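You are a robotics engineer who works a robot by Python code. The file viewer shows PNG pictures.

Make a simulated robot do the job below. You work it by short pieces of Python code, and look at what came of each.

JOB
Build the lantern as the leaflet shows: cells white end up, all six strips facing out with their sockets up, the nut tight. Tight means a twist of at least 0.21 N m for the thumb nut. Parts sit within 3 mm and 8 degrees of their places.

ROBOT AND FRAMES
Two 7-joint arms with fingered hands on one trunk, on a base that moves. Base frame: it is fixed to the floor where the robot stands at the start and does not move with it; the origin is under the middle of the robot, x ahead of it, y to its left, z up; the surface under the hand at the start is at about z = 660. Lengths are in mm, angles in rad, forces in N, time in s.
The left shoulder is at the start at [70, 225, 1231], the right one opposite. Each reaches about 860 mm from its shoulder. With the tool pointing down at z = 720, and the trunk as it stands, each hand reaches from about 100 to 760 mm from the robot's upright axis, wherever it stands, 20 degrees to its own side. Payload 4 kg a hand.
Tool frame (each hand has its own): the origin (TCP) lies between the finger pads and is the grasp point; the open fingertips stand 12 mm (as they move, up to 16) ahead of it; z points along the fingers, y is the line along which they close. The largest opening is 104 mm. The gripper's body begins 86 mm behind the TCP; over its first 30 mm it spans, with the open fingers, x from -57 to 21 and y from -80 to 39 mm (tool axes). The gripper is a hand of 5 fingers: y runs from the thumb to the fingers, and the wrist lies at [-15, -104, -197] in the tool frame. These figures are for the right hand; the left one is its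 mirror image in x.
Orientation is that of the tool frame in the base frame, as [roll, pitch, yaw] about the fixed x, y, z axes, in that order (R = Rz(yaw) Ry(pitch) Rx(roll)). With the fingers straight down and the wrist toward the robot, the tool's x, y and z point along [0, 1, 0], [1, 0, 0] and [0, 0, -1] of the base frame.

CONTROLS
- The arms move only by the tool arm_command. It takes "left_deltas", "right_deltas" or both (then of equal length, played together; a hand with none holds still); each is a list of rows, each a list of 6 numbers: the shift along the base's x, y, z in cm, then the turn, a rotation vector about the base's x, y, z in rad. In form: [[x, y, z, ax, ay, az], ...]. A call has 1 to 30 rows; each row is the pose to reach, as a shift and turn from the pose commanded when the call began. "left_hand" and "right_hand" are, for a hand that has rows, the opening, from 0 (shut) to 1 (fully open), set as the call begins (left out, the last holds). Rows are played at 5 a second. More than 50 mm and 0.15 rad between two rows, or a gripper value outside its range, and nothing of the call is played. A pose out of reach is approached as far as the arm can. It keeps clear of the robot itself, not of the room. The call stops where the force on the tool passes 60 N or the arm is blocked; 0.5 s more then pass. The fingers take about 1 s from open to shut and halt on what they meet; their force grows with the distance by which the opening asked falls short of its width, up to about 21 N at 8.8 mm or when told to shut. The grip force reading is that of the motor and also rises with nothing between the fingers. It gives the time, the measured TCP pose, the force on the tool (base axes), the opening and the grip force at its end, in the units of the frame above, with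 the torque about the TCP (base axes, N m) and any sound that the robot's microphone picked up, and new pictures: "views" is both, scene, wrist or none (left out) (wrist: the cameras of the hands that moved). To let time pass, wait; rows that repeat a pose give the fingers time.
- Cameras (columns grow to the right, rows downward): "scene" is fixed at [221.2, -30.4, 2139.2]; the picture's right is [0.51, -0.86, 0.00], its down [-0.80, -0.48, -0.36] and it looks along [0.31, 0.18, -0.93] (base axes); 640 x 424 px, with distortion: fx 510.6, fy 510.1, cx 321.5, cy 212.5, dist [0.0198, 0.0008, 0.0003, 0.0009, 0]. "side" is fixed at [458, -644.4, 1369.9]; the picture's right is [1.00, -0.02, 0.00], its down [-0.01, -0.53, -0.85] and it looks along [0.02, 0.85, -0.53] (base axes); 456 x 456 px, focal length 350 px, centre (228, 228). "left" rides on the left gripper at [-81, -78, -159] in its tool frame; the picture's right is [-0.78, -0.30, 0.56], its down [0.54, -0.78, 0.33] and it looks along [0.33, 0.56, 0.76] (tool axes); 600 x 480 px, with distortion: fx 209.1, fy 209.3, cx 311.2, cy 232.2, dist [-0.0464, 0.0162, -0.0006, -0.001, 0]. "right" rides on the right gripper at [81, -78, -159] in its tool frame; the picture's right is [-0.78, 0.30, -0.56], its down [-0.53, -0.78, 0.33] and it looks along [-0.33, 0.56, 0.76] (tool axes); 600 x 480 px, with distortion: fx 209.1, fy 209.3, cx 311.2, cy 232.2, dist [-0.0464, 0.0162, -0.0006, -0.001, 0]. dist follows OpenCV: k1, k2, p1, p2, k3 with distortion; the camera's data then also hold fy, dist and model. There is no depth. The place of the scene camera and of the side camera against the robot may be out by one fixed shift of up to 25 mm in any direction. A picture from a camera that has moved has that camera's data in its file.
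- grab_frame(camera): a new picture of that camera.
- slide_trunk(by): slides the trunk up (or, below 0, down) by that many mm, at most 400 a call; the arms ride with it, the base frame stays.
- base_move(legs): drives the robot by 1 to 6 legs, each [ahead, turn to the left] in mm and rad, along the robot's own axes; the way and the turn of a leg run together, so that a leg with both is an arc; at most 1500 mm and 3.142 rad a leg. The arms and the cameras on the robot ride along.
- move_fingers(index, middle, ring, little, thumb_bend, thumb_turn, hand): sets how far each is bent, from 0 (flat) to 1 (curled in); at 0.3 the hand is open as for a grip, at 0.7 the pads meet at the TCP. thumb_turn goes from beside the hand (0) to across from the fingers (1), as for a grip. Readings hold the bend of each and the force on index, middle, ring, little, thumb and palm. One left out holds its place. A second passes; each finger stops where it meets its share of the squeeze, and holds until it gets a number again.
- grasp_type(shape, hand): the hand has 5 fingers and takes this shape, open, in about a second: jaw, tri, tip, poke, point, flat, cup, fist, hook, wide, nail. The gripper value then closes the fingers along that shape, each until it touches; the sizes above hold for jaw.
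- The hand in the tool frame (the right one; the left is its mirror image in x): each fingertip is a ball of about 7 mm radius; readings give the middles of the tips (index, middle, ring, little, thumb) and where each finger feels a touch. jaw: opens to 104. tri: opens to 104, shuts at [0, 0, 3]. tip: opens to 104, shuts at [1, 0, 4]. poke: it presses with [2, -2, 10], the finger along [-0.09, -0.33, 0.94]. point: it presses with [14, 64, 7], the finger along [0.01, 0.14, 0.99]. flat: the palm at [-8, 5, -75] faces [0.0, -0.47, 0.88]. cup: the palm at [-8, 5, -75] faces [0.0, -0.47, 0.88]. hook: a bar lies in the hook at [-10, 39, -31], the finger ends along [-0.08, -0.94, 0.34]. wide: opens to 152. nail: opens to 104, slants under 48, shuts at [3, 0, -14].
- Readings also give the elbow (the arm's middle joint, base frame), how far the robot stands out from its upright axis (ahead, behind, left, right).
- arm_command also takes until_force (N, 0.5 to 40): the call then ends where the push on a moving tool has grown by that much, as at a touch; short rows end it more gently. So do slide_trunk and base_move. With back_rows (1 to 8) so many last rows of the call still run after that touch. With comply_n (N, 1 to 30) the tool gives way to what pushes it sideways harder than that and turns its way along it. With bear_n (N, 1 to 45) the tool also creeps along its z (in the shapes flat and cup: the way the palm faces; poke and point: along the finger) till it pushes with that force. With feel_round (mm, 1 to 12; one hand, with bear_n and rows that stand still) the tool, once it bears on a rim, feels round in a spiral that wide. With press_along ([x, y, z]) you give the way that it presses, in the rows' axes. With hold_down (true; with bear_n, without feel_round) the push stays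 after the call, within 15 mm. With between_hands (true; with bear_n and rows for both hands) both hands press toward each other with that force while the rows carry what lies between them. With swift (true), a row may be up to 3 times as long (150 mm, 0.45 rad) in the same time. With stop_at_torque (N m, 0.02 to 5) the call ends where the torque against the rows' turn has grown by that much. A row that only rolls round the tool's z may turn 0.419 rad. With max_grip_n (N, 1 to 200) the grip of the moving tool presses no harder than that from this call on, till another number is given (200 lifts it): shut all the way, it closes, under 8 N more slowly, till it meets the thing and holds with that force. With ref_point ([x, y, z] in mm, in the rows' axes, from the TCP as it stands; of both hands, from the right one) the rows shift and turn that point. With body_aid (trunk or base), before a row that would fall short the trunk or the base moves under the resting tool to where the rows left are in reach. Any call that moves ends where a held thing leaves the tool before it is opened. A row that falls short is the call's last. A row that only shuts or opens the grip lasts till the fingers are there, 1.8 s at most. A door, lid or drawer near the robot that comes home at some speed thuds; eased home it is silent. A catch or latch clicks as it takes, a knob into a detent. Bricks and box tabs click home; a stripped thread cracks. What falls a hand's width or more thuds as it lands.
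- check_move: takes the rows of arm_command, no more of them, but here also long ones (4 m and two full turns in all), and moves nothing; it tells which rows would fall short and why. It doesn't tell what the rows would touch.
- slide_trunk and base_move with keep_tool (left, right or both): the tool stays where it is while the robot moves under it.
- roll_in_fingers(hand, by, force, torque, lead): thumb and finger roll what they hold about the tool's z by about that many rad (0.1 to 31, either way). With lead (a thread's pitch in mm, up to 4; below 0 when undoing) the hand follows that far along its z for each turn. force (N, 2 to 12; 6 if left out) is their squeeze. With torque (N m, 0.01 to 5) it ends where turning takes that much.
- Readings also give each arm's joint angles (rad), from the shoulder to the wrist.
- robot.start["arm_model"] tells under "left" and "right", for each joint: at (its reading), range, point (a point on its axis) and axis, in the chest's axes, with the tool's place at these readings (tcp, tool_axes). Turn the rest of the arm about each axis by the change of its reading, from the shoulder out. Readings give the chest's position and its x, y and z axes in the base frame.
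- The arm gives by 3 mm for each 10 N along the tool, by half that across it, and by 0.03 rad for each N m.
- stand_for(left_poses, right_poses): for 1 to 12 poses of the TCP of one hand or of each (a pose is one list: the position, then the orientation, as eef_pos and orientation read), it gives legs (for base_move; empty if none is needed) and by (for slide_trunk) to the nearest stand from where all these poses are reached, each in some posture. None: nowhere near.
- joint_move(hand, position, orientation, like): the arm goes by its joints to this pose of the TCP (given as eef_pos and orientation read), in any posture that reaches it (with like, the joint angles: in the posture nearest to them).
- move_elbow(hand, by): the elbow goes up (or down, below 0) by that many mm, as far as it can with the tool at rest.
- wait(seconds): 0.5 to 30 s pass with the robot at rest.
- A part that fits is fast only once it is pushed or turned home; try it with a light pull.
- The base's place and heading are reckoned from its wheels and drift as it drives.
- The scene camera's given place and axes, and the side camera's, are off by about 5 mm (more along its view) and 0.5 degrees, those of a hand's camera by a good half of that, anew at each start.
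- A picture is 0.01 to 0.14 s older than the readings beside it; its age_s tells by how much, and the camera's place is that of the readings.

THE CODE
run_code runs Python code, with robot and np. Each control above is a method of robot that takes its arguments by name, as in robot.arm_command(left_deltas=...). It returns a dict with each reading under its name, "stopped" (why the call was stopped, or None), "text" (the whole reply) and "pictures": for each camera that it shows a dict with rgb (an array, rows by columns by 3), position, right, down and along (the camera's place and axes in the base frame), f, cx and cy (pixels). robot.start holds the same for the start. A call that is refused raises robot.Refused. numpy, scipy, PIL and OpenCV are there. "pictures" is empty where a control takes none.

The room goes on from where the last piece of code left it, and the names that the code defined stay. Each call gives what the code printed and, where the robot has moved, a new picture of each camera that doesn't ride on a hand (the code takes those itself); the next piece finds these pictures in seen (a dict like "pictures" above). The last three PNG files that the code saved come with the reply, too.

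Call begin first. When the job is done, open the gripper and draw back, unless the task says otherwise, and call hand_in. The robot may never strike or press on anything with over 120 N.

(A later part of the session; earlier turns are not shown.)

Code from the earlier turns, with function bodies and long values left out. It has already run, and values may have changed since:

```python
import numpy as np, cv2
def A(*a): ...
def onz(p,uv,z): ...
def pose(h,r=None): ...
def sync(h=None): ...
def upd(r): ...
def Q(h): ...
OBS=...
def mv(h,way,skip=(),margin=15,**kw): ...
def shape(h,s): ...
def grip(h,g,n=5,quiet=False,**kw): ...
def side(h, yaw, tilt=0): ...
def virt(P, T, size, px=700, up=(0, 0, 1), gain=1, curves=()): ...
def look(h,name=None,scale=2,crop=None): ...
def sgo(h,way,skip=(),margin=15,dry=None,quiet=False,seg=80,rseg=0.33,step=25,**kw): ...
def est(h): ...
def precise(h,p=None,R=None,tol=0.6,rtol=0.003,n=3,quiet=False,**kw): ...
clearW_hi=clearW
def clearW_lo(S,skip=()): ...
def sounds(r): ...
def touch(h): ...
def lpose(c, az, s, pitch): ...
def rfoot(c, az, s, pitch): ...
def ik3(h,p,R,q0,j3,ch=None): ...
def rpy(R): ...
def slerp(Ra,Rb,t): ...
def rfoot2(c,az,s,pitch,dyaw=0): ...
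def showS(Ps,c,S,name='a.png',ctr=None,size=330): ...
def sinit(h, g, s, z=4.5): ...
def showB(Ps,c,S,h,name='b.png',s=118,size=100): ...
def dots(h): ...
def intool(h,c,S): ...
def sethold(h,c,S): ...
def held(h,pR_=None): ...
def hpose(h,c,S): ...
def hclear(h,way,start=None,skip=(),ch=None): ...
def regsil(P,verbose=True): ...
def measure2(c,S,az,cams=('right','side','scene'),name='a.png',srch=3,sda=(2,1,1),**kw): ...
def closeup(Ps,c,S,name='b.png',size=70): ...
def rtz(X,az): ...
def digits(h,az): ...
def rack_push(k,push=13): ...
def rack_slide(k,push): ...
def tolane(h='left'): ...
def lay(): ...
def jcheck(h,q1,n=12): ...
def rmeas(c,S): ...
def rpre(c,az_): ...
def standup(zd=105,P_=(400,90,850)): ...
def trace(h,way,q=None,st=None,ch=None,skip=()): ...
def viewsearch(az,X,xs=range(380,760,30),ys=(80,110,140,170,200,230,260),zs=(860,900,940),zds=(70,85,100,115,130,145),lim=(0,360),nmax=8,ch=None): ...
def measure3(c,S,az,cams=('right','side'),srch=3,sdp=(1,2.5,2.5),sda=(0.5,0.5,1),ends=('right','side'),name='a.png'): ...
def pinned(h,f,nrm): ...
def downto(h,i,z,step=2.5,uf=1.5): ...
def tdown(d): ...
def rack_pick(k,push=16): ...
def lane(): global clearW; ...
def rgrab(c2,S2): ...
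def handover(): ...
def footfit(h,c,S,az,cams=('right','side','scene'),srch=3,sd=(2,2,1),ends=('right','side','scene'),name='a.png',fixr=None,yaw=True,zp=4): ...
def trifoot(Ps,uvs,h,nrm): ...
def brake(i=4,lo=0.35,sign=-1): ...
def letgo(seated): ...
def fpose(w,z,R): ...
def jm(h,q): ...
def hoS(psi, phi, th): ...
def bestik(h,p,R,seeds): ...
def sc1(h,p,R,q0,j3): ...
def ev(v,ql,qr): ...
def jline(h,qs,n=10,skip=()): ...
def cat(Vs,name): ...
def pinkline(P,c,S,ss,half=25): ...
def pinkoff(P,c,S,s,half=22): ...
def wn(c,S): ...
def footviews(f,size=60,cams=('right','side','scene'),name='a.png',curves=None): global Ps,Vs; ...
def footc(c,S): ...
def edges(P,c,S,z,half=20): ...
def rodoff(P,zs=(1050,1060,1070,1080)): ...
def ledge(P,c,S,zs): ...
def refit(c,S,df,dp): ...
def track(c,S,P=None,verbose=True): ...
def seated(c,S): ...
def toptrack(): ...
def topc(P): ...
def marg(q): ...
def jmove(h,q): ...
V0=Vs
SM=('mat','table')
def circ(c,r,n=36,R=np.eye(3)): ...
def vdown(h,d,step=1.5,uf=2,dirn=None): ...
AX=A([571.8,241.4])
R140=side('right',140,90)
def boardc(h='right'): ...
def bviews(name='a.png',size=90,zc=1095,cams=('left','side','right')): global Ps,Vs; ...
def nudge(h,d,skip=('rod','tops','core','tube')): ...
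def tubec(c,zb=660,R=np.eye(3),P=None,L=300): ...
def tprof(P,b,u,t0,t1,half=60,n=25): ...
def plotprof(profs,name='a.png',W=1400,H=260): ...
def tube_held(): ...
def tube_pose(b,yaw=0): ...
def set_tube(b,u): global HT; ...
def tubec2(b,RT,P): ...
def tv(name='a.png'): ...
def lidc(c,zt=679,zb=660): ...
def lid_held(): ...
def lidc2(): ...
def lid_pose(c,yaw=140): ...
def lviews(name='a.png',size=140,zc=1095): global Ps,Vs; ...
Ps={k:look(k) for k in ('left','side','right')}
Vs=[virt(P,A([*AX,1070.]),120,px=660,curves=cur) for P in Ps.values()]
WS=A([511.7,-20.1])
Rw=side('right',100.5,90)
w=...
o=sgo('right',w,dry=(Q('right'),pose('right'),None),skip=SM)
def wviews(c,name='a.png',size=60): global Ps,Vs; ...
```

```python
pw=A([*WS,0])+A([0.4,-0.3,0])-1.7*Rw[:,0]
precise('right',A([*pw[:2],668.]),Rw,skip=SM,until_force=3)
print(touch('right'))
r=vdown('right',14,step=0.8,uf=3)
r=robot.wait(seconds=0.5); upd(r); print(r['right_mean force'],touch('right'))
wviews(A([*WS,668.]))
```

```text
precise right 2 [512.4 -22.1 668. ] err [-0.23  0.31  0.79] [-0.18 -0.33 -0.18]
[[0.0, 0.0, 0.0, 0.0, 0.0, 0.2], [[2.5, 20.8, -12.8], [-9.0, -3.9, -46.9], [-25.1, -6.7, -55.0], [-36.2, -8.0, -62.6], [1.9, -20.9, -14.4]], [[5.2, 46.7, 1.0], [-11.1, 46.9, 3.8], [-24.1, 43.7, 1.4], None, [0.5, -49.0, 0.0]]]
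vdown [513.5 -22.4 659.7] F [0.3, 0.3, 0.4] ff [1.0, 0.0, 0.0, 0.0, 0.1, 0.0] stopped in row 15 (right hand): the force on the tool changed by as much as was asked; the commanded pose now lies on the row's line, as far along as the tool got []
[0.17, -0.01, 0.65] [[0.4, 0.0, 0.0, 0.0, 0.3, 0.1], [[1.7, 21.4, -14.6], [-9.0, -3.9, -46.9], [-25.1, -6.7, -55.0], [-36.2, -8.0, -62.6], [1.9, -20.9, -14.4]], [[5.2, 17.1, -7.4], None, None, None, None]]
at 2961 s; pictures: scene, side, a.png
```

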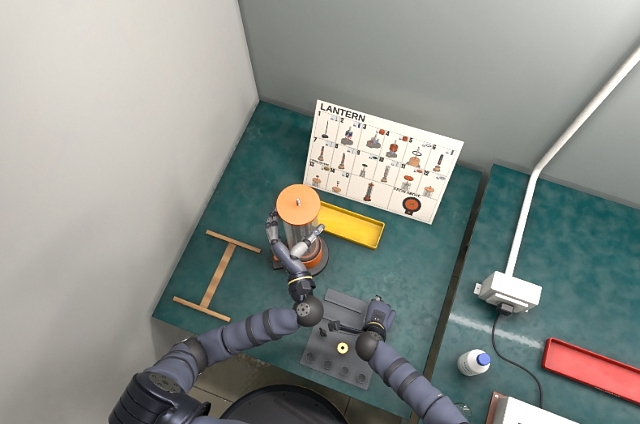

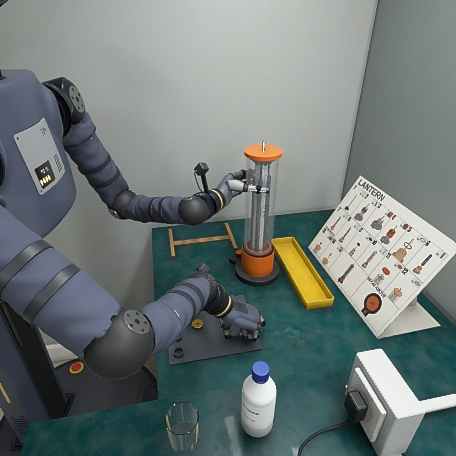

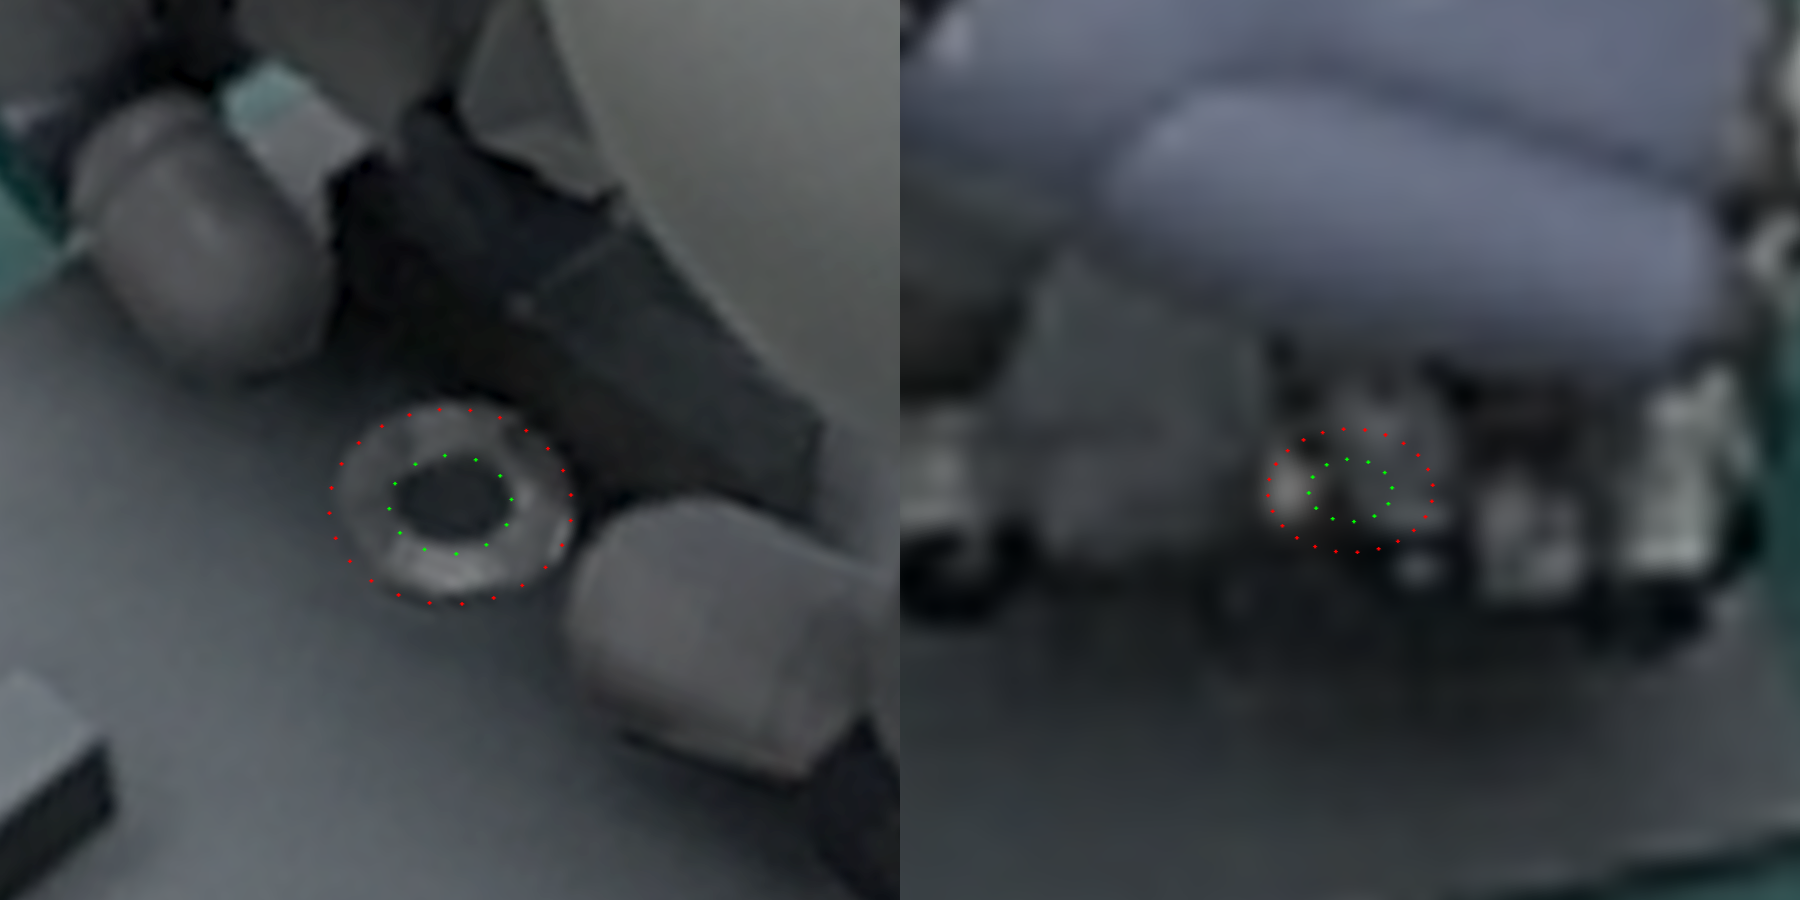

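```python
Z=[0,0,0,0,0,0]
r=robot.arm_command(right_deltas=[Z]*3,bear_n=3); upd(r); print(r['right_eef_pos'],r['right_ft_force'],r['right_finger forces'],r['stopped'])
r=robot.arm_command(right_deltas=[Z]*6,right_hand=0.0,max_grip_n=5,bear_n=3); upd(r); sync('right')
print(r['right_eef_pos'],r['right_ft_force'],r['right_finger_gap'],r['stopped'],sounds(r)); print(touch('right'))
wviews(A([*WS,668.]),'b.png')
r=robot.arm_command(right_deltas=[[0,0,0.8,0,0,0],[0,0,1.6,0,0,0]]); upd(r); sync('right')
print(r['right_eef_pos'],r['right_finger_gap'],r['stopped'],sounds(r)); print(touch('right'))
pe,Re=est('right'); wviews(pe+Re@A([2.5,0,-8.5]))
```

```text
[513.8, -22.3, 659.5] [0.4, -0.9, 2.6] [2.6, 0.0, 0.0, 0.0, 0.1, 0.0] None
[513.2, -22.4, 659.3] [-0.7, -0.2, 2.9] 10.4 None []
[[8.4, 0.1, 0.1, 0.0, 7.1, 0.0], [[3.0, 10.9, -13.3], [-8.6, -2.1, -53.4], [-24.8, -7.4, -61.3], [-35.7, -6.8, -65.9], [2.7, -14.9, -15.5]], [[2.7, 8.4, -6.9], None, None, None, [2.0, -9.7, -6.4]]]
[512.9, -21.8, 675.1] 9.8 None []
[[3.7, 0.1, 0.0, 0.0, 3.8, 0.1], [[3.0, 11.9, -12.3], [-8.4, -3.0, -55.1], [-25.4, -5.0, -62.3], [-36.9, -6.8, -68.3], [2.2, -15.0, -14.1]], [[2.1, 5.6, -7.8], None, None, None, [2.3, -9.9, -6.6]]]
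at 2964 s; pictures: scene, side, b.png, a.png
```

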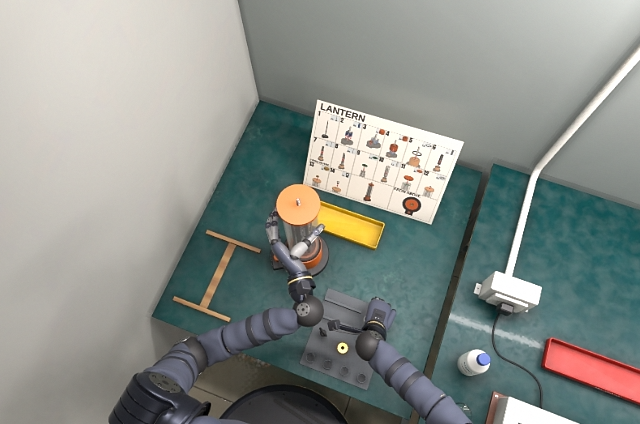

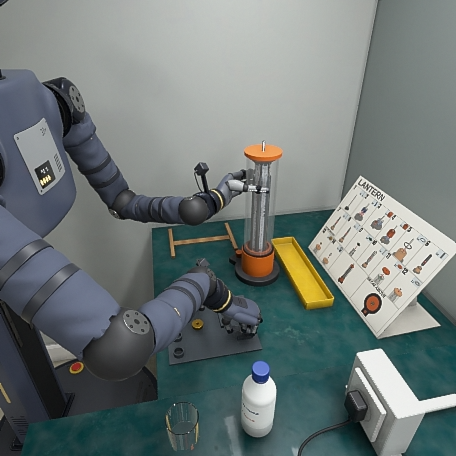

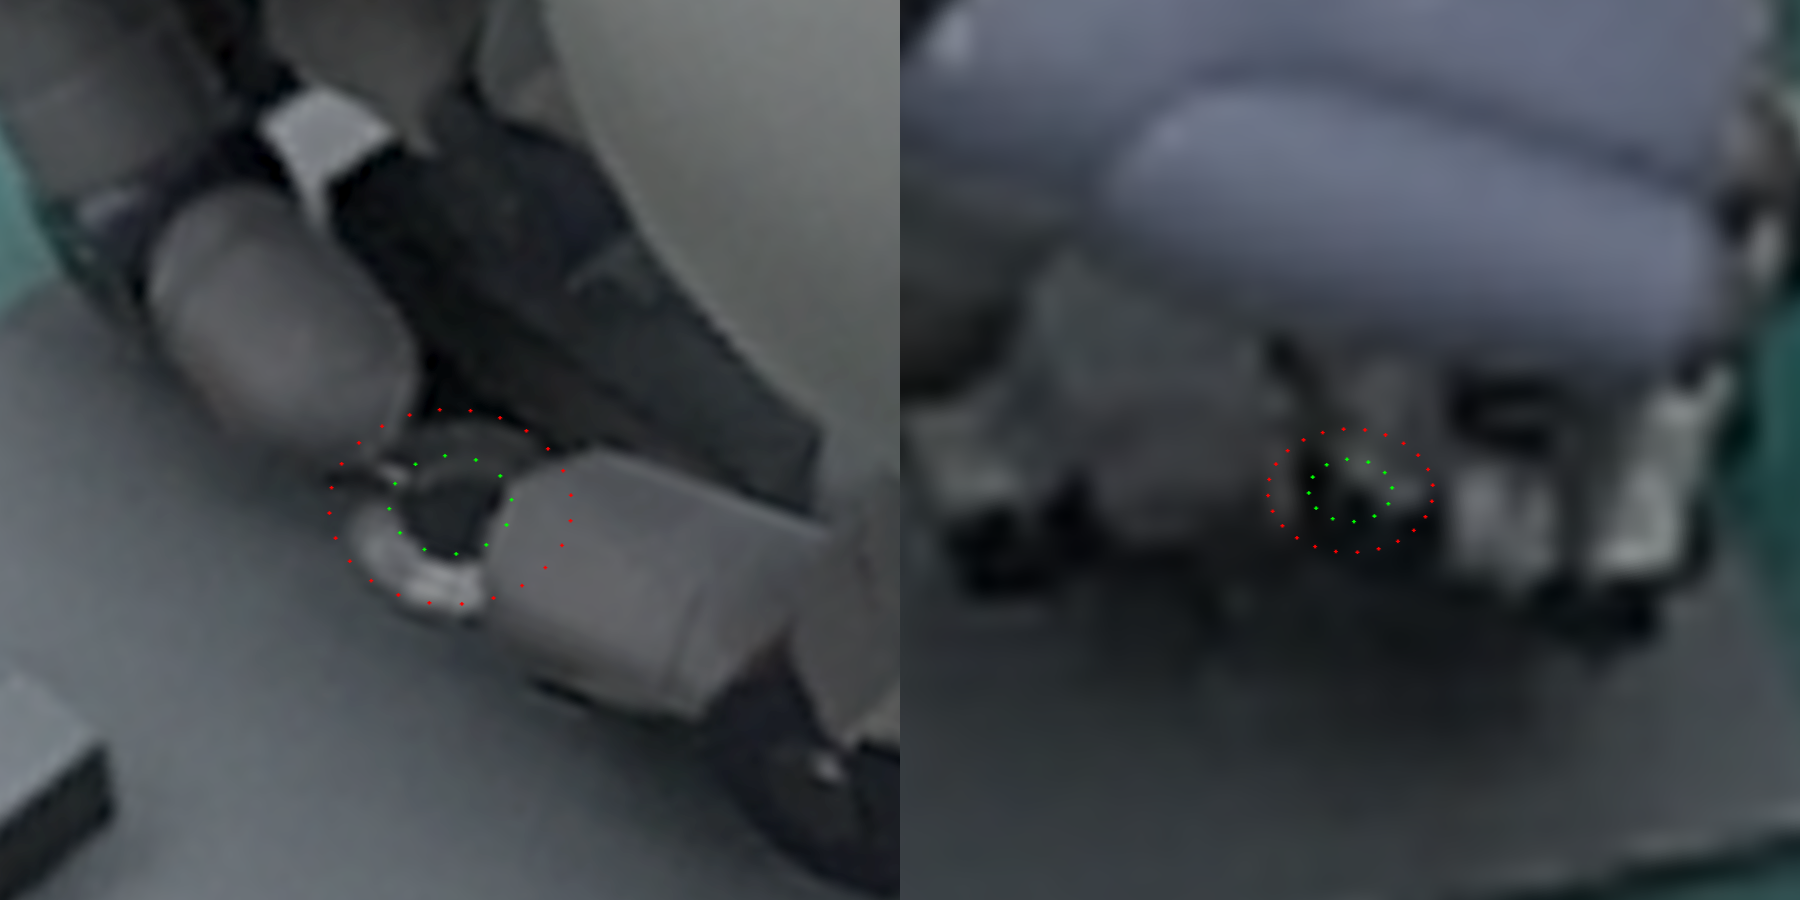

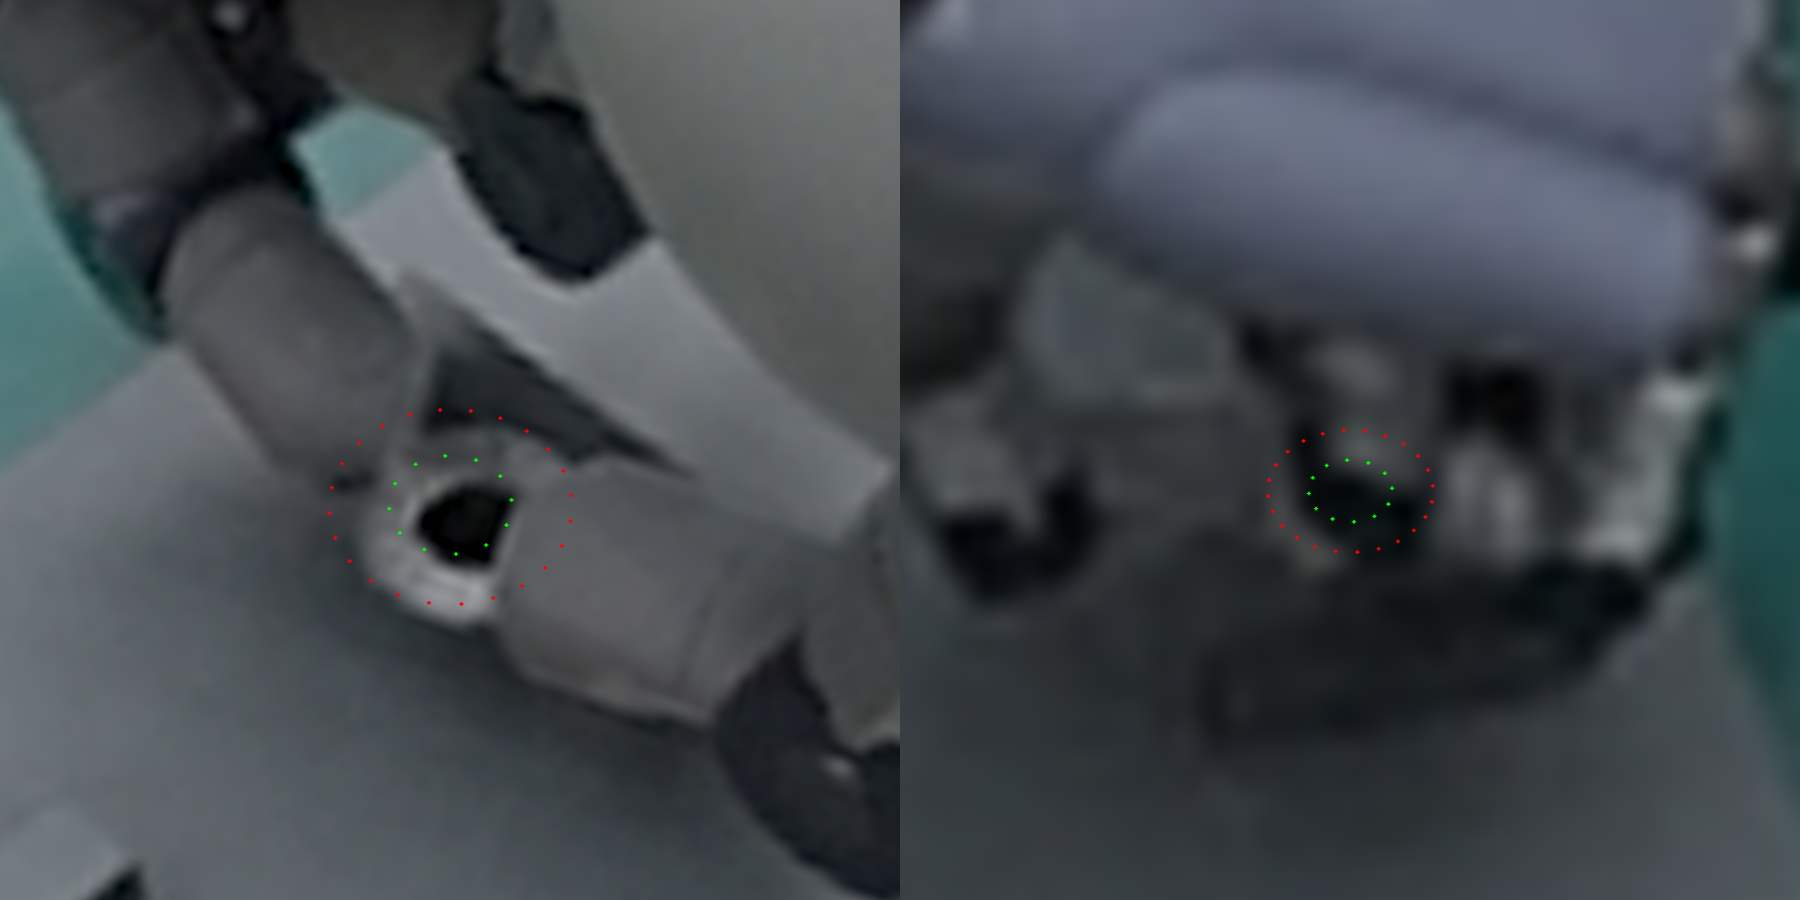

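```python
HWs=A([2.2,-2.1,-7.2])
def wpose(c,yaw=140):
    R=side('right',yaw,90); return A(c)-R@HWs,R
mv('right',(A([520,-28,715.]),Rw),skip=SM,step=8)
clearW=clearW_lo
for w_ in [(A([580,-70,770.]),side('right',110,90)),(A([590,-60,1000.]),side('right',125,90)),(A([590,60,1140.]),side('right',135,90))]:
    sgo('right',[w_],step=15,quiet=True,skip=('mat',)); print(touch('right')[0],touch('right')[2][0],touch('right')[2][4],np.round(Q('right'),2))
```

```text
R t=2966 p [519.7, -29.6, 714.2] F [0.2, 0.7, -0.6] T [0.02, 0.01, 0.0] gap 9.8 grip 3.1 ff [3.6, 0.0, 0.0, 0.0, 3.7, 0.0]  
[3.6, 0.0, 0.0, 0.1, 3.6, 0.0] [1.9, 6.7, -6.8] [2.0, -9.9, -7.3] [ 1.18  0.52 -1.71  1.55  0.64 -0.83  1.06]
[3.5, 0.0, 0.0, 0.1, 3.4, 0.1] [2.2, 5.8, -7.1] [1.8, -10.3, -8.1] [ 1.59  0.61 -1.57  1.7   1.26 -1.02  0.57]
[3.5, 0.1, 0.0, 0.0, 3.6, 0.0] [2.2, 6.1, -6.5] [2.1, -10.7, -6.3] [ 1.78  0.26 -1.42  1.38  1.5  -1.2   0.39]
at 2978 s; pictures: scene, side
```

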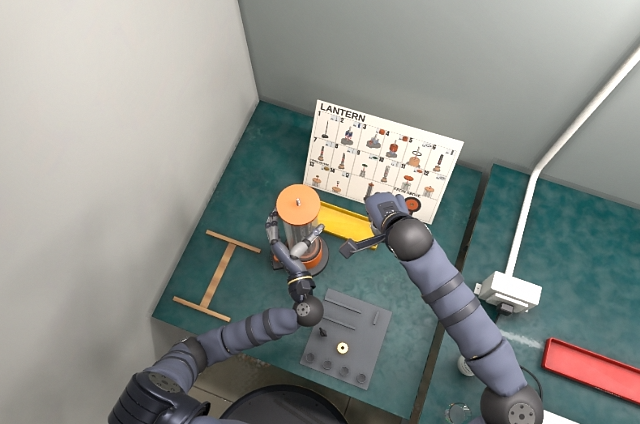

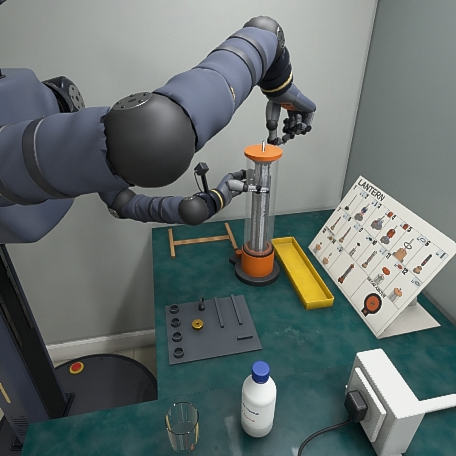

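```python
SK5=('rod','tops','core','board','tubeL','lid')
sgo('right',[wpose([*AX,1135])],step=12,skip=('rod',))
p_,R_=wpose([*AX,1102]); mv('right',(p_,R_),skip=SK5,step=6); precise('right',p_,R_,skip=SK5,tol=0.4)
def w_held():
    pe,Re=est('right'); return pe+Re@HWs,Re
def wv(name='a.png',size=40,zc=1097,cur=True):
    global Ps,Vs
    Ps={k:look(k) for k in ('left','side','right')}
    c,Re=w_held(); print('washer',np.round(c,1),touch('right')[0])
    cu=[circ(c,8.3,24,Re),circ(c,4.2,12,Re),circ([*AX,1094.5],3.8,12)] if cur else []
    Vs=[virt(P,A([*AX,zc]),size*(1.5 if k=='side' else 1),px=660,curves=cu,gain=1.2) for k,P in Ps.items()]; cat(Vs,name)
wv(); wv('b.png',cur=False)
```

```text
R t=2983 p [573.1, 241.0, 1127.9] F [1.2, 0.0, 0.3] T [-0.02, -0.03, 0.01] gap 9.7 grip 2.7 ff [3.4, 0.0, 0.0, 0.0, 3.5, 0.1]  
  q [ 1.826 -0.276 -1.491  0.831  1.58  -1.122  0.281] elbow [371.7, -117.1, 1270.2] out [637.0, 270.0, 374.0, 308.0] chest z 1189.1 clear (np.float64(37.84952910368891), 'rod')
R t=2984 p [574.9, 241.3, 1095.1] F [0.0, -0.6, -0.5] T [-0.03, 0.0, 0.01] gap 9.7 grip 3.0 ff [3.5, 0.1, 0.0, 0.0, 3.5, 0.1]  
precise right 2 [ 574.8  241.6 1094.8] err [ 0.06 -1.17  0.01] [ 0.08 -0.28  0.14]
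washer [ 571.8  240.2 1102. ] [3.5, 0.0, 0.0, 0.0, 3.5, 0.0]
washer [ 571.8  240.2 1102. ] [3.5, 0.0, 0.0, 0.0, 3.5, 0.0]
at 2986 s; pictures: scene, side, a.png, b.png
```

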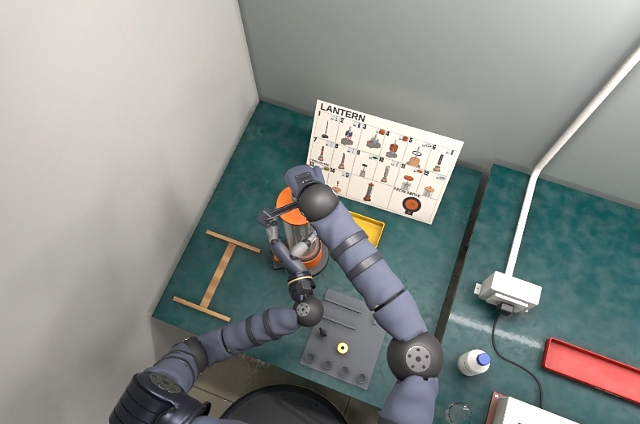

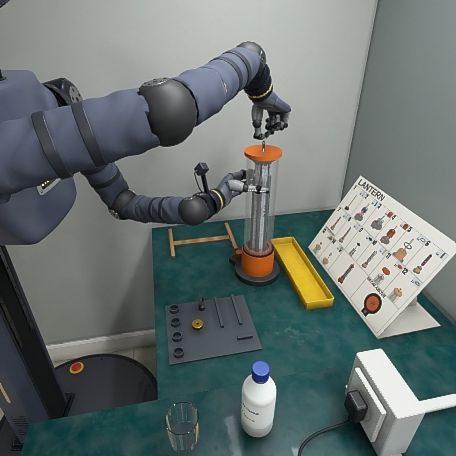

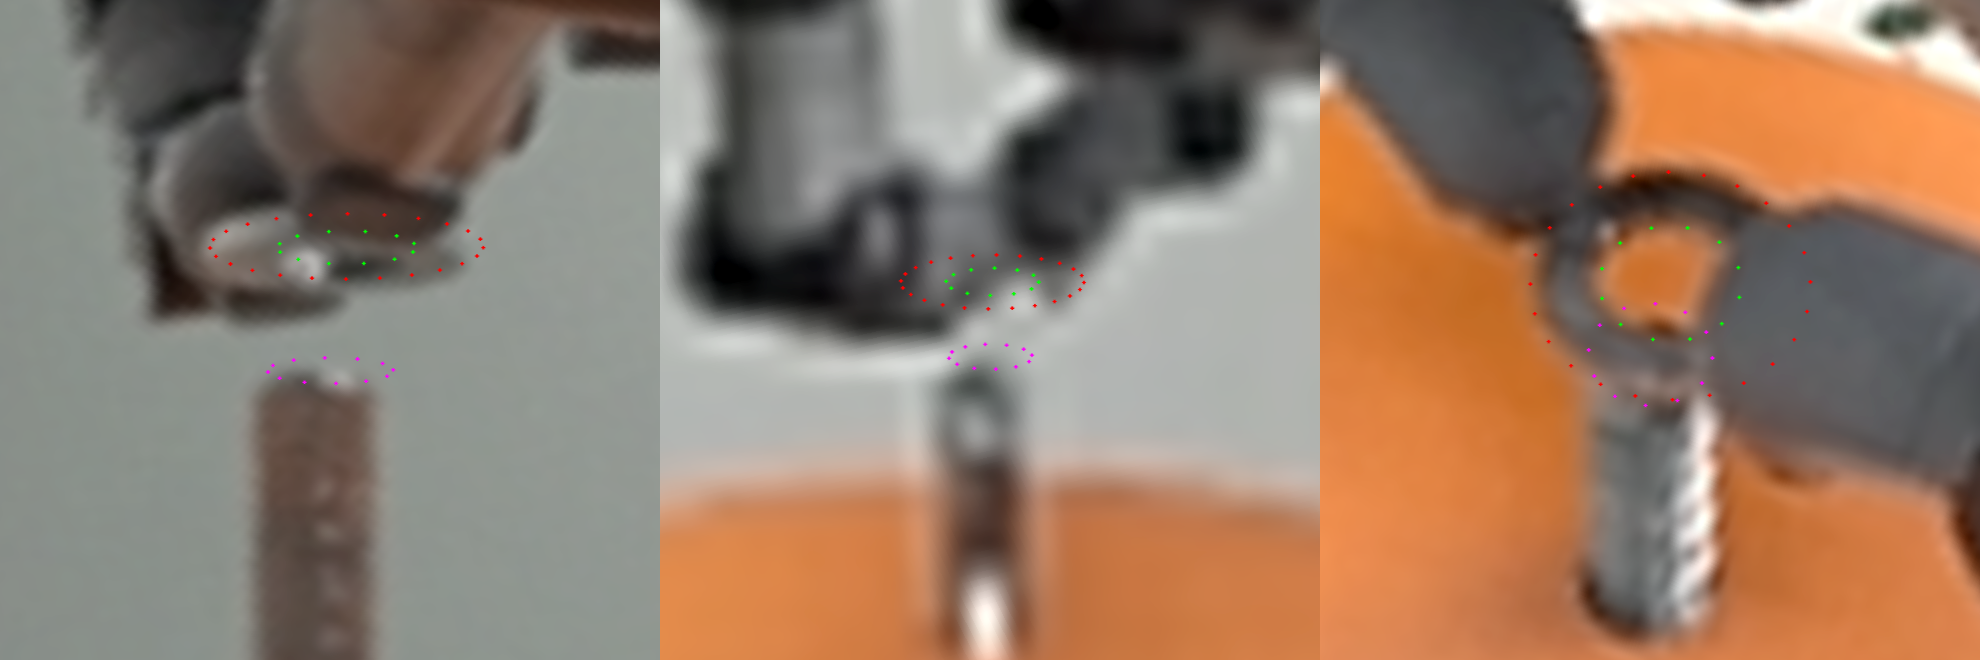

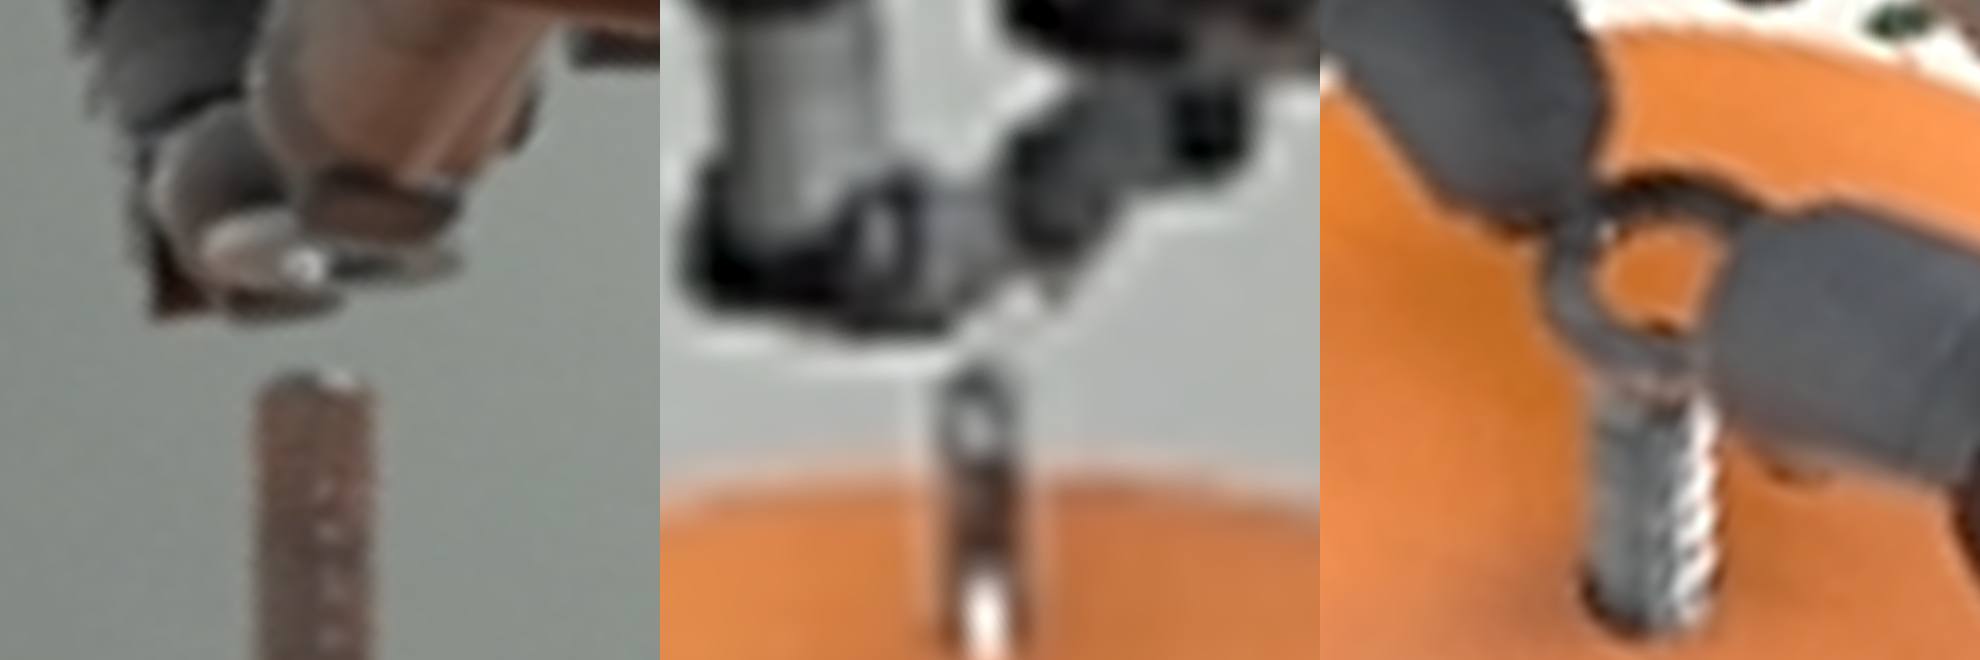

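```python
pe,Re=est('right'); pW=pe+A([-0.5,0.9,0])
precise('right',pW+A([0,0,-5.]),R140,skip=SK5,tol=0.3,n=4)
wv('b.png',cur=False,zc=1095)
print(est('right')[0]-pW)
```

```text
precise right 3 [ 574.4  241.3 1089.8] err [-0.   -0.02 -0.75] [-0.13  0.15  0.12]
washer [ 571.4  241.1 1096.3] [3.5, 0.0, 0.0, 0.1, 3.5, 0.0]
[-0.004 -0.016 -5.753]
at 2990 s; pictures: scene, side, b.png
```

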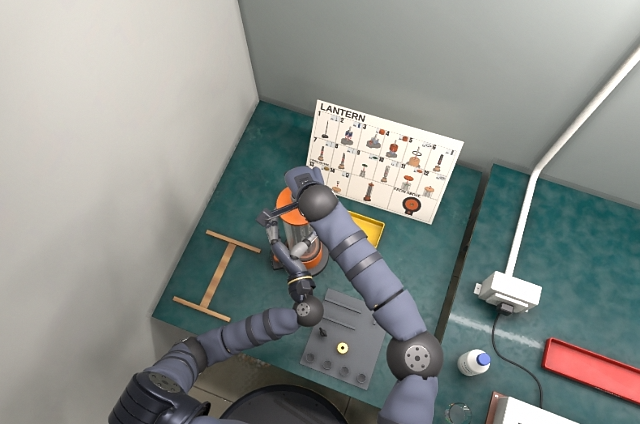

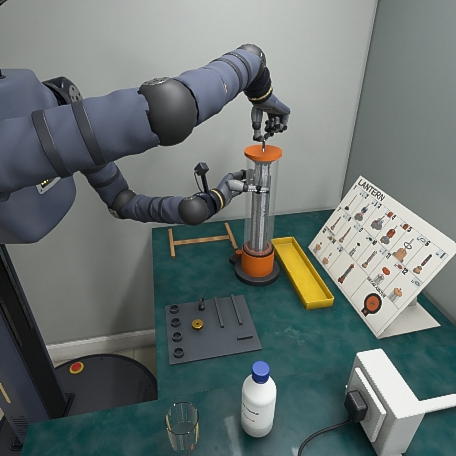

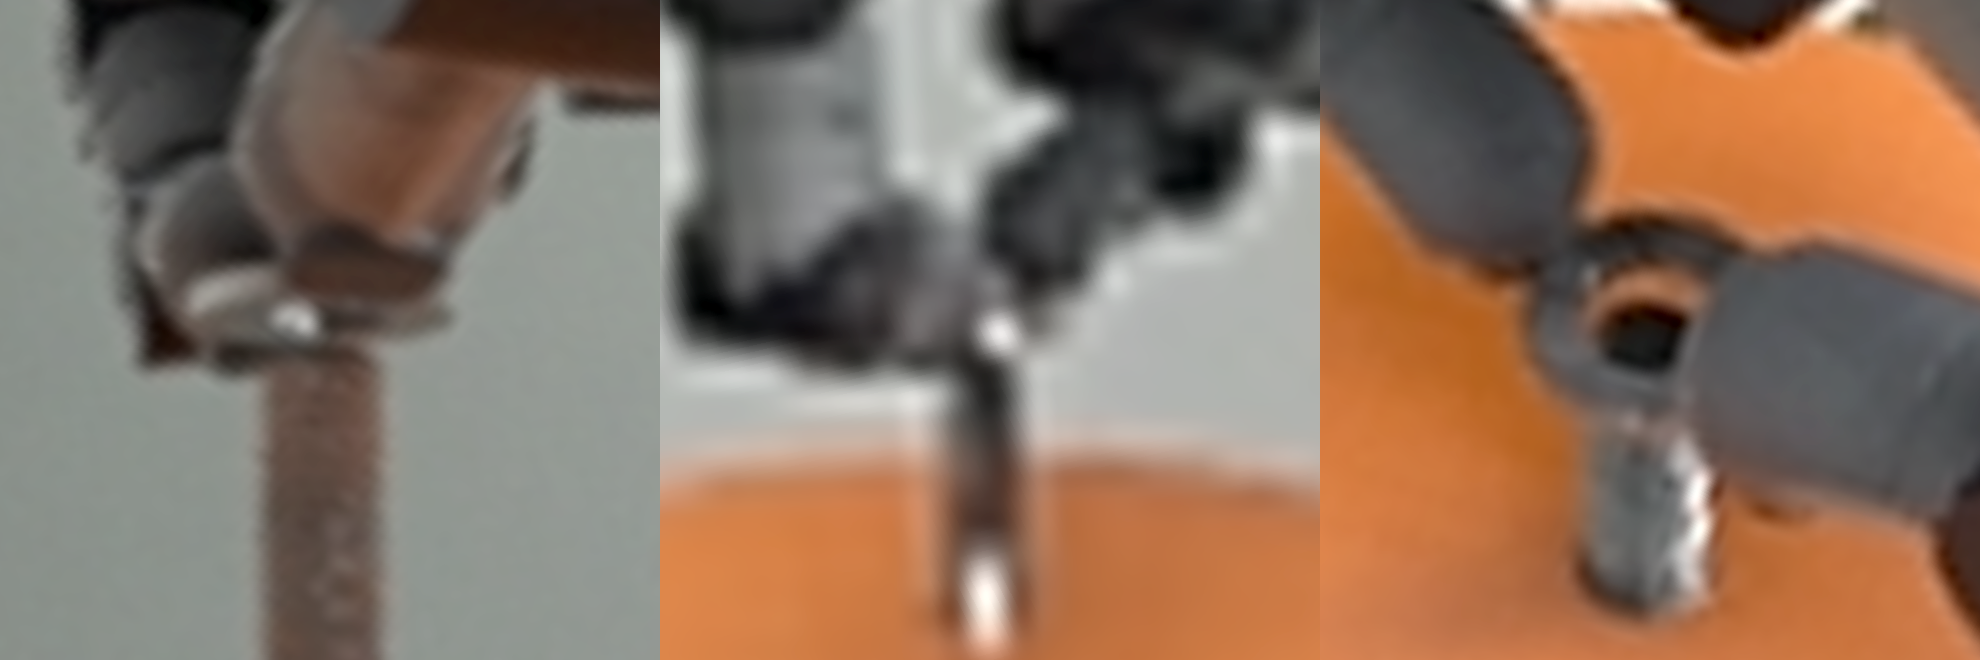

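```python
r=vdown('right',6,step=0.5,uf=1.2)
print(touch('right'))
wv('b.png',cur=False,zc=1092)
```

```text
vdown [ 574.2  241.8 1083.1] F [0.2, 0.6, 0.1] ff [3.4, 0.0, 0.0, 0.0, 3.5, 0.0] None []
[[3.4, 0.0, 0.0, 0.0, 3.5, 0.0], [[3.0, 11.9, -12.3], [-7.9, -3.1, -53.4], [-25.1, -5.6, -60.7], [-36.2, -7.3, -66.5], [1.3, -15.5, -13.9]], [[1.8, 5.6, -7.1], None, None, None, [2.3, -9.5, -6.8]]]
washer [ 571.2  241.6 1090.4] [3.4, 0.0, 0.0, 0.0, 3.5, 0.0]
at 2992 s; pictures: scene, side, b.png
```

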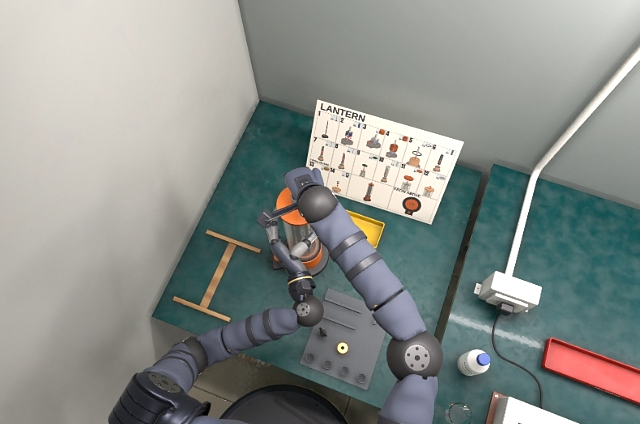

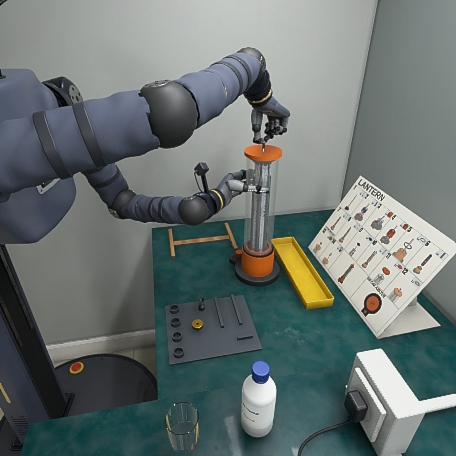

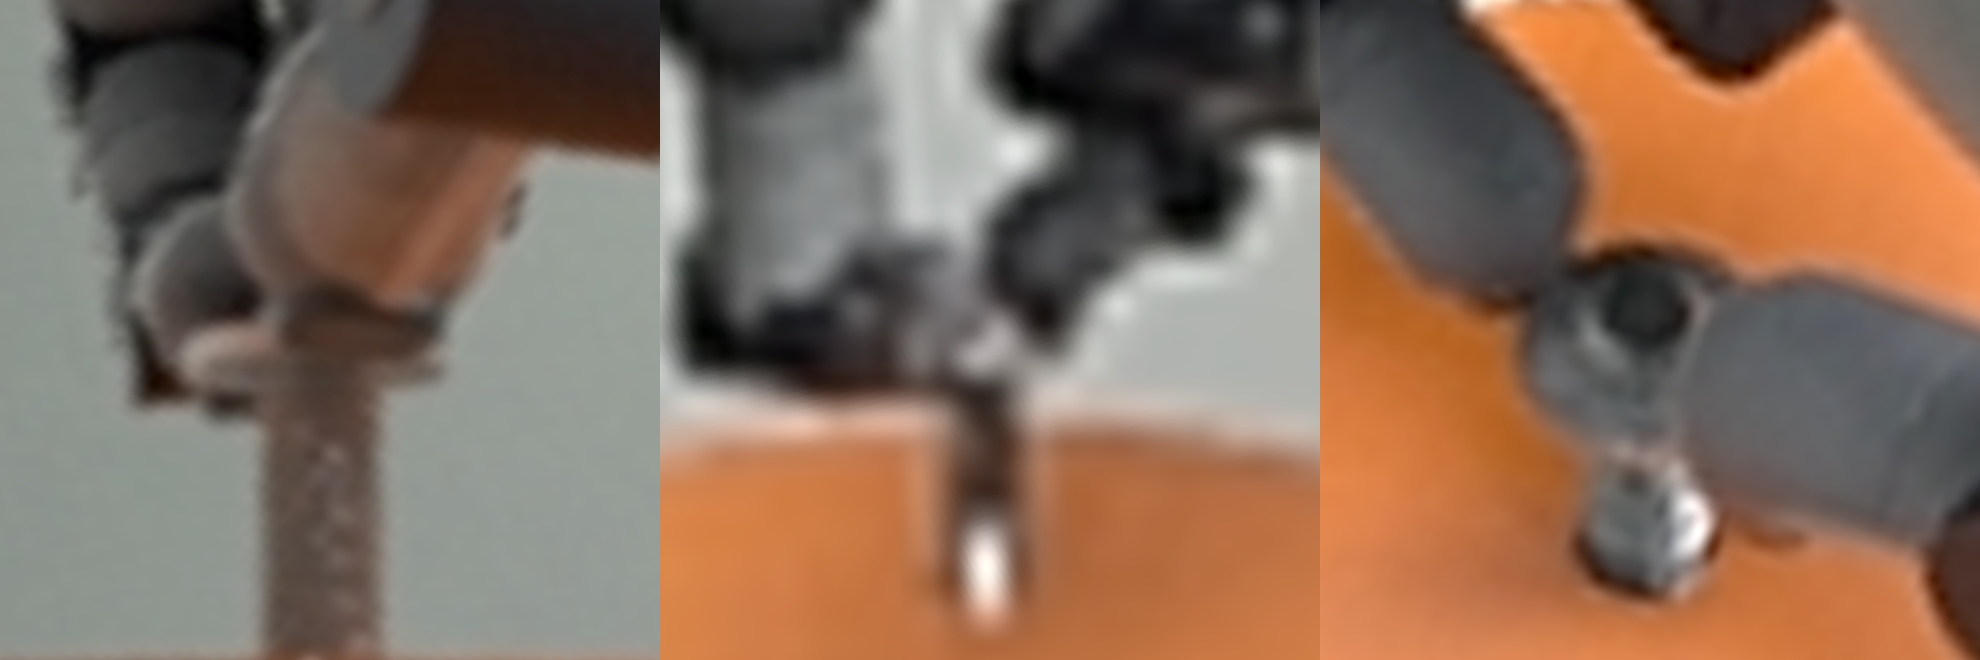

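```python
r=mv('right',(pW*A([1,1,0])+A([0.2,-0.3,1067.]),R140),skip=SK5,step=1.0,until_force=2)
print(r['stopped'],touch('right'))
if not r['stopped']: r=vdown('right',5,step=0.5,uf=1.5)
wv('b.png',cur=False,zc=1078,size=50)
```

```text
R t=2996 p [575.1, 239.4, 1066.8] F [-0.4, 0.7, 0.5] T [-0.03, -0.01, 0.03] gap 9.7 grip 3.3 ff [4.0, 0.0, 0.0, 0.0, 2.6, 0.0]  
None [[4.0, 0.0, 0.0, 0.0, 2.6, 0.0], [[3.0, 11.9, -12.3], [-7.9, -3.1, -53.4], [-25.1, -5.6, -60.7], [-36.2, -7.3, -66.5], [2.5, -14.9, -15.0]], [[2.8, 5.7, -7.5], None, None, None, [3.9, -10.4, -7.3]]]
vdown [ 576.2  239.2 1065.8] F [2.0, 1.4, -0.7] ff [4.0, 0.1, 0.0, 0.1, 1.3, 0.1] stopped in row 5 (right hand): the force on the tool changed by as much as was asked; the commanded pose now lies on the row's line, as far along as the tool got []
washer [ 573.1  239.  1073. ] [4.0, 0.1, 0.0, 0.1, 1.3, 0.1]
at 2998 s; pictures: scene, side, b.png
```

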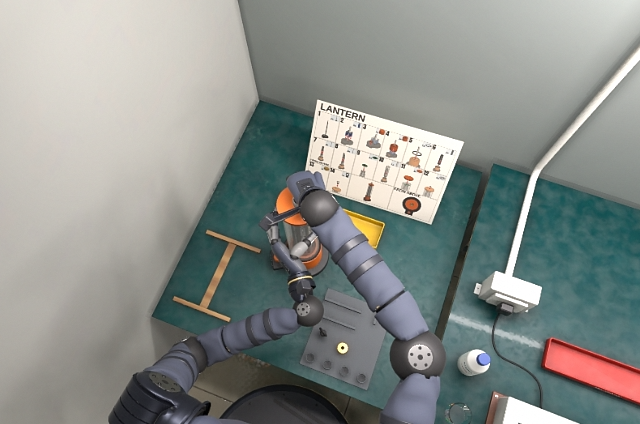

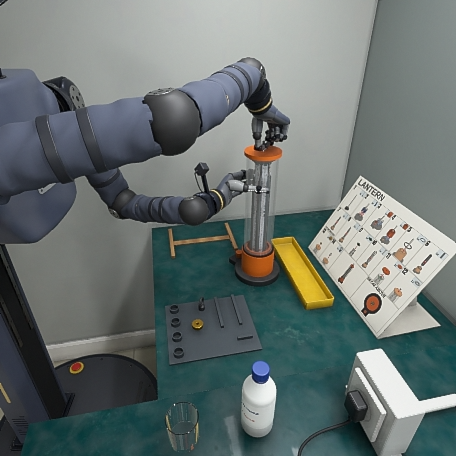

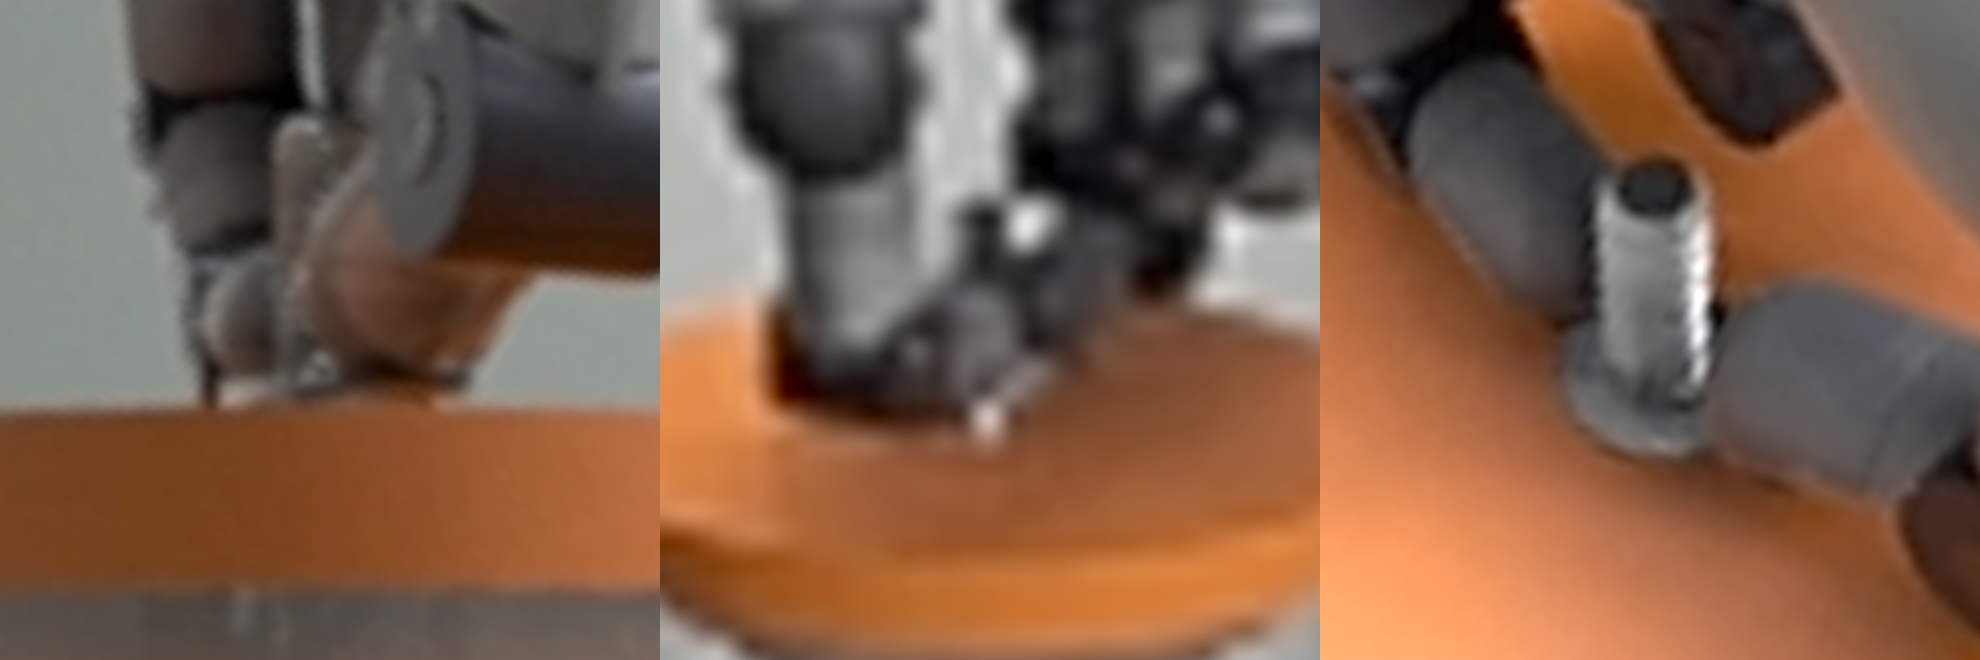

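```python
r=grip('right',0.3); print(sounds(r))
pe,Re=est('right')
r=mv('right',(A([574.5,241.5,1125.]),R140),skip=SK5,step=6,until_force=3)
wv('b.png',cur=False,zc=1078,size=50)
```

```text
R t=3000 p [573.9, 238.6, 1066.0] F [0.5, -0.1, 0.0] T [0.0, 0.0, 0.02] gap 31.5 grip 0.1 ff [0.0, 0.0, 0.0, 0.0, 0.0, 0.0]  
[]
R t=3002 p [575.1, 241.6, 1125.0] F [-0.4, 0.5, -1.1] T [0.04, 0.04, 0.02] gap 31.5 grip 0.1 ff [0.0, 0.0, 0.0, 0.0, 0.1, 0.1]  
washer [ 571.8  242.  1132.6] [0.0, 0.0, 0.0, 0.0, 0.1, 0.1]
at 3002 s; pictures: scene, side, b.png
```

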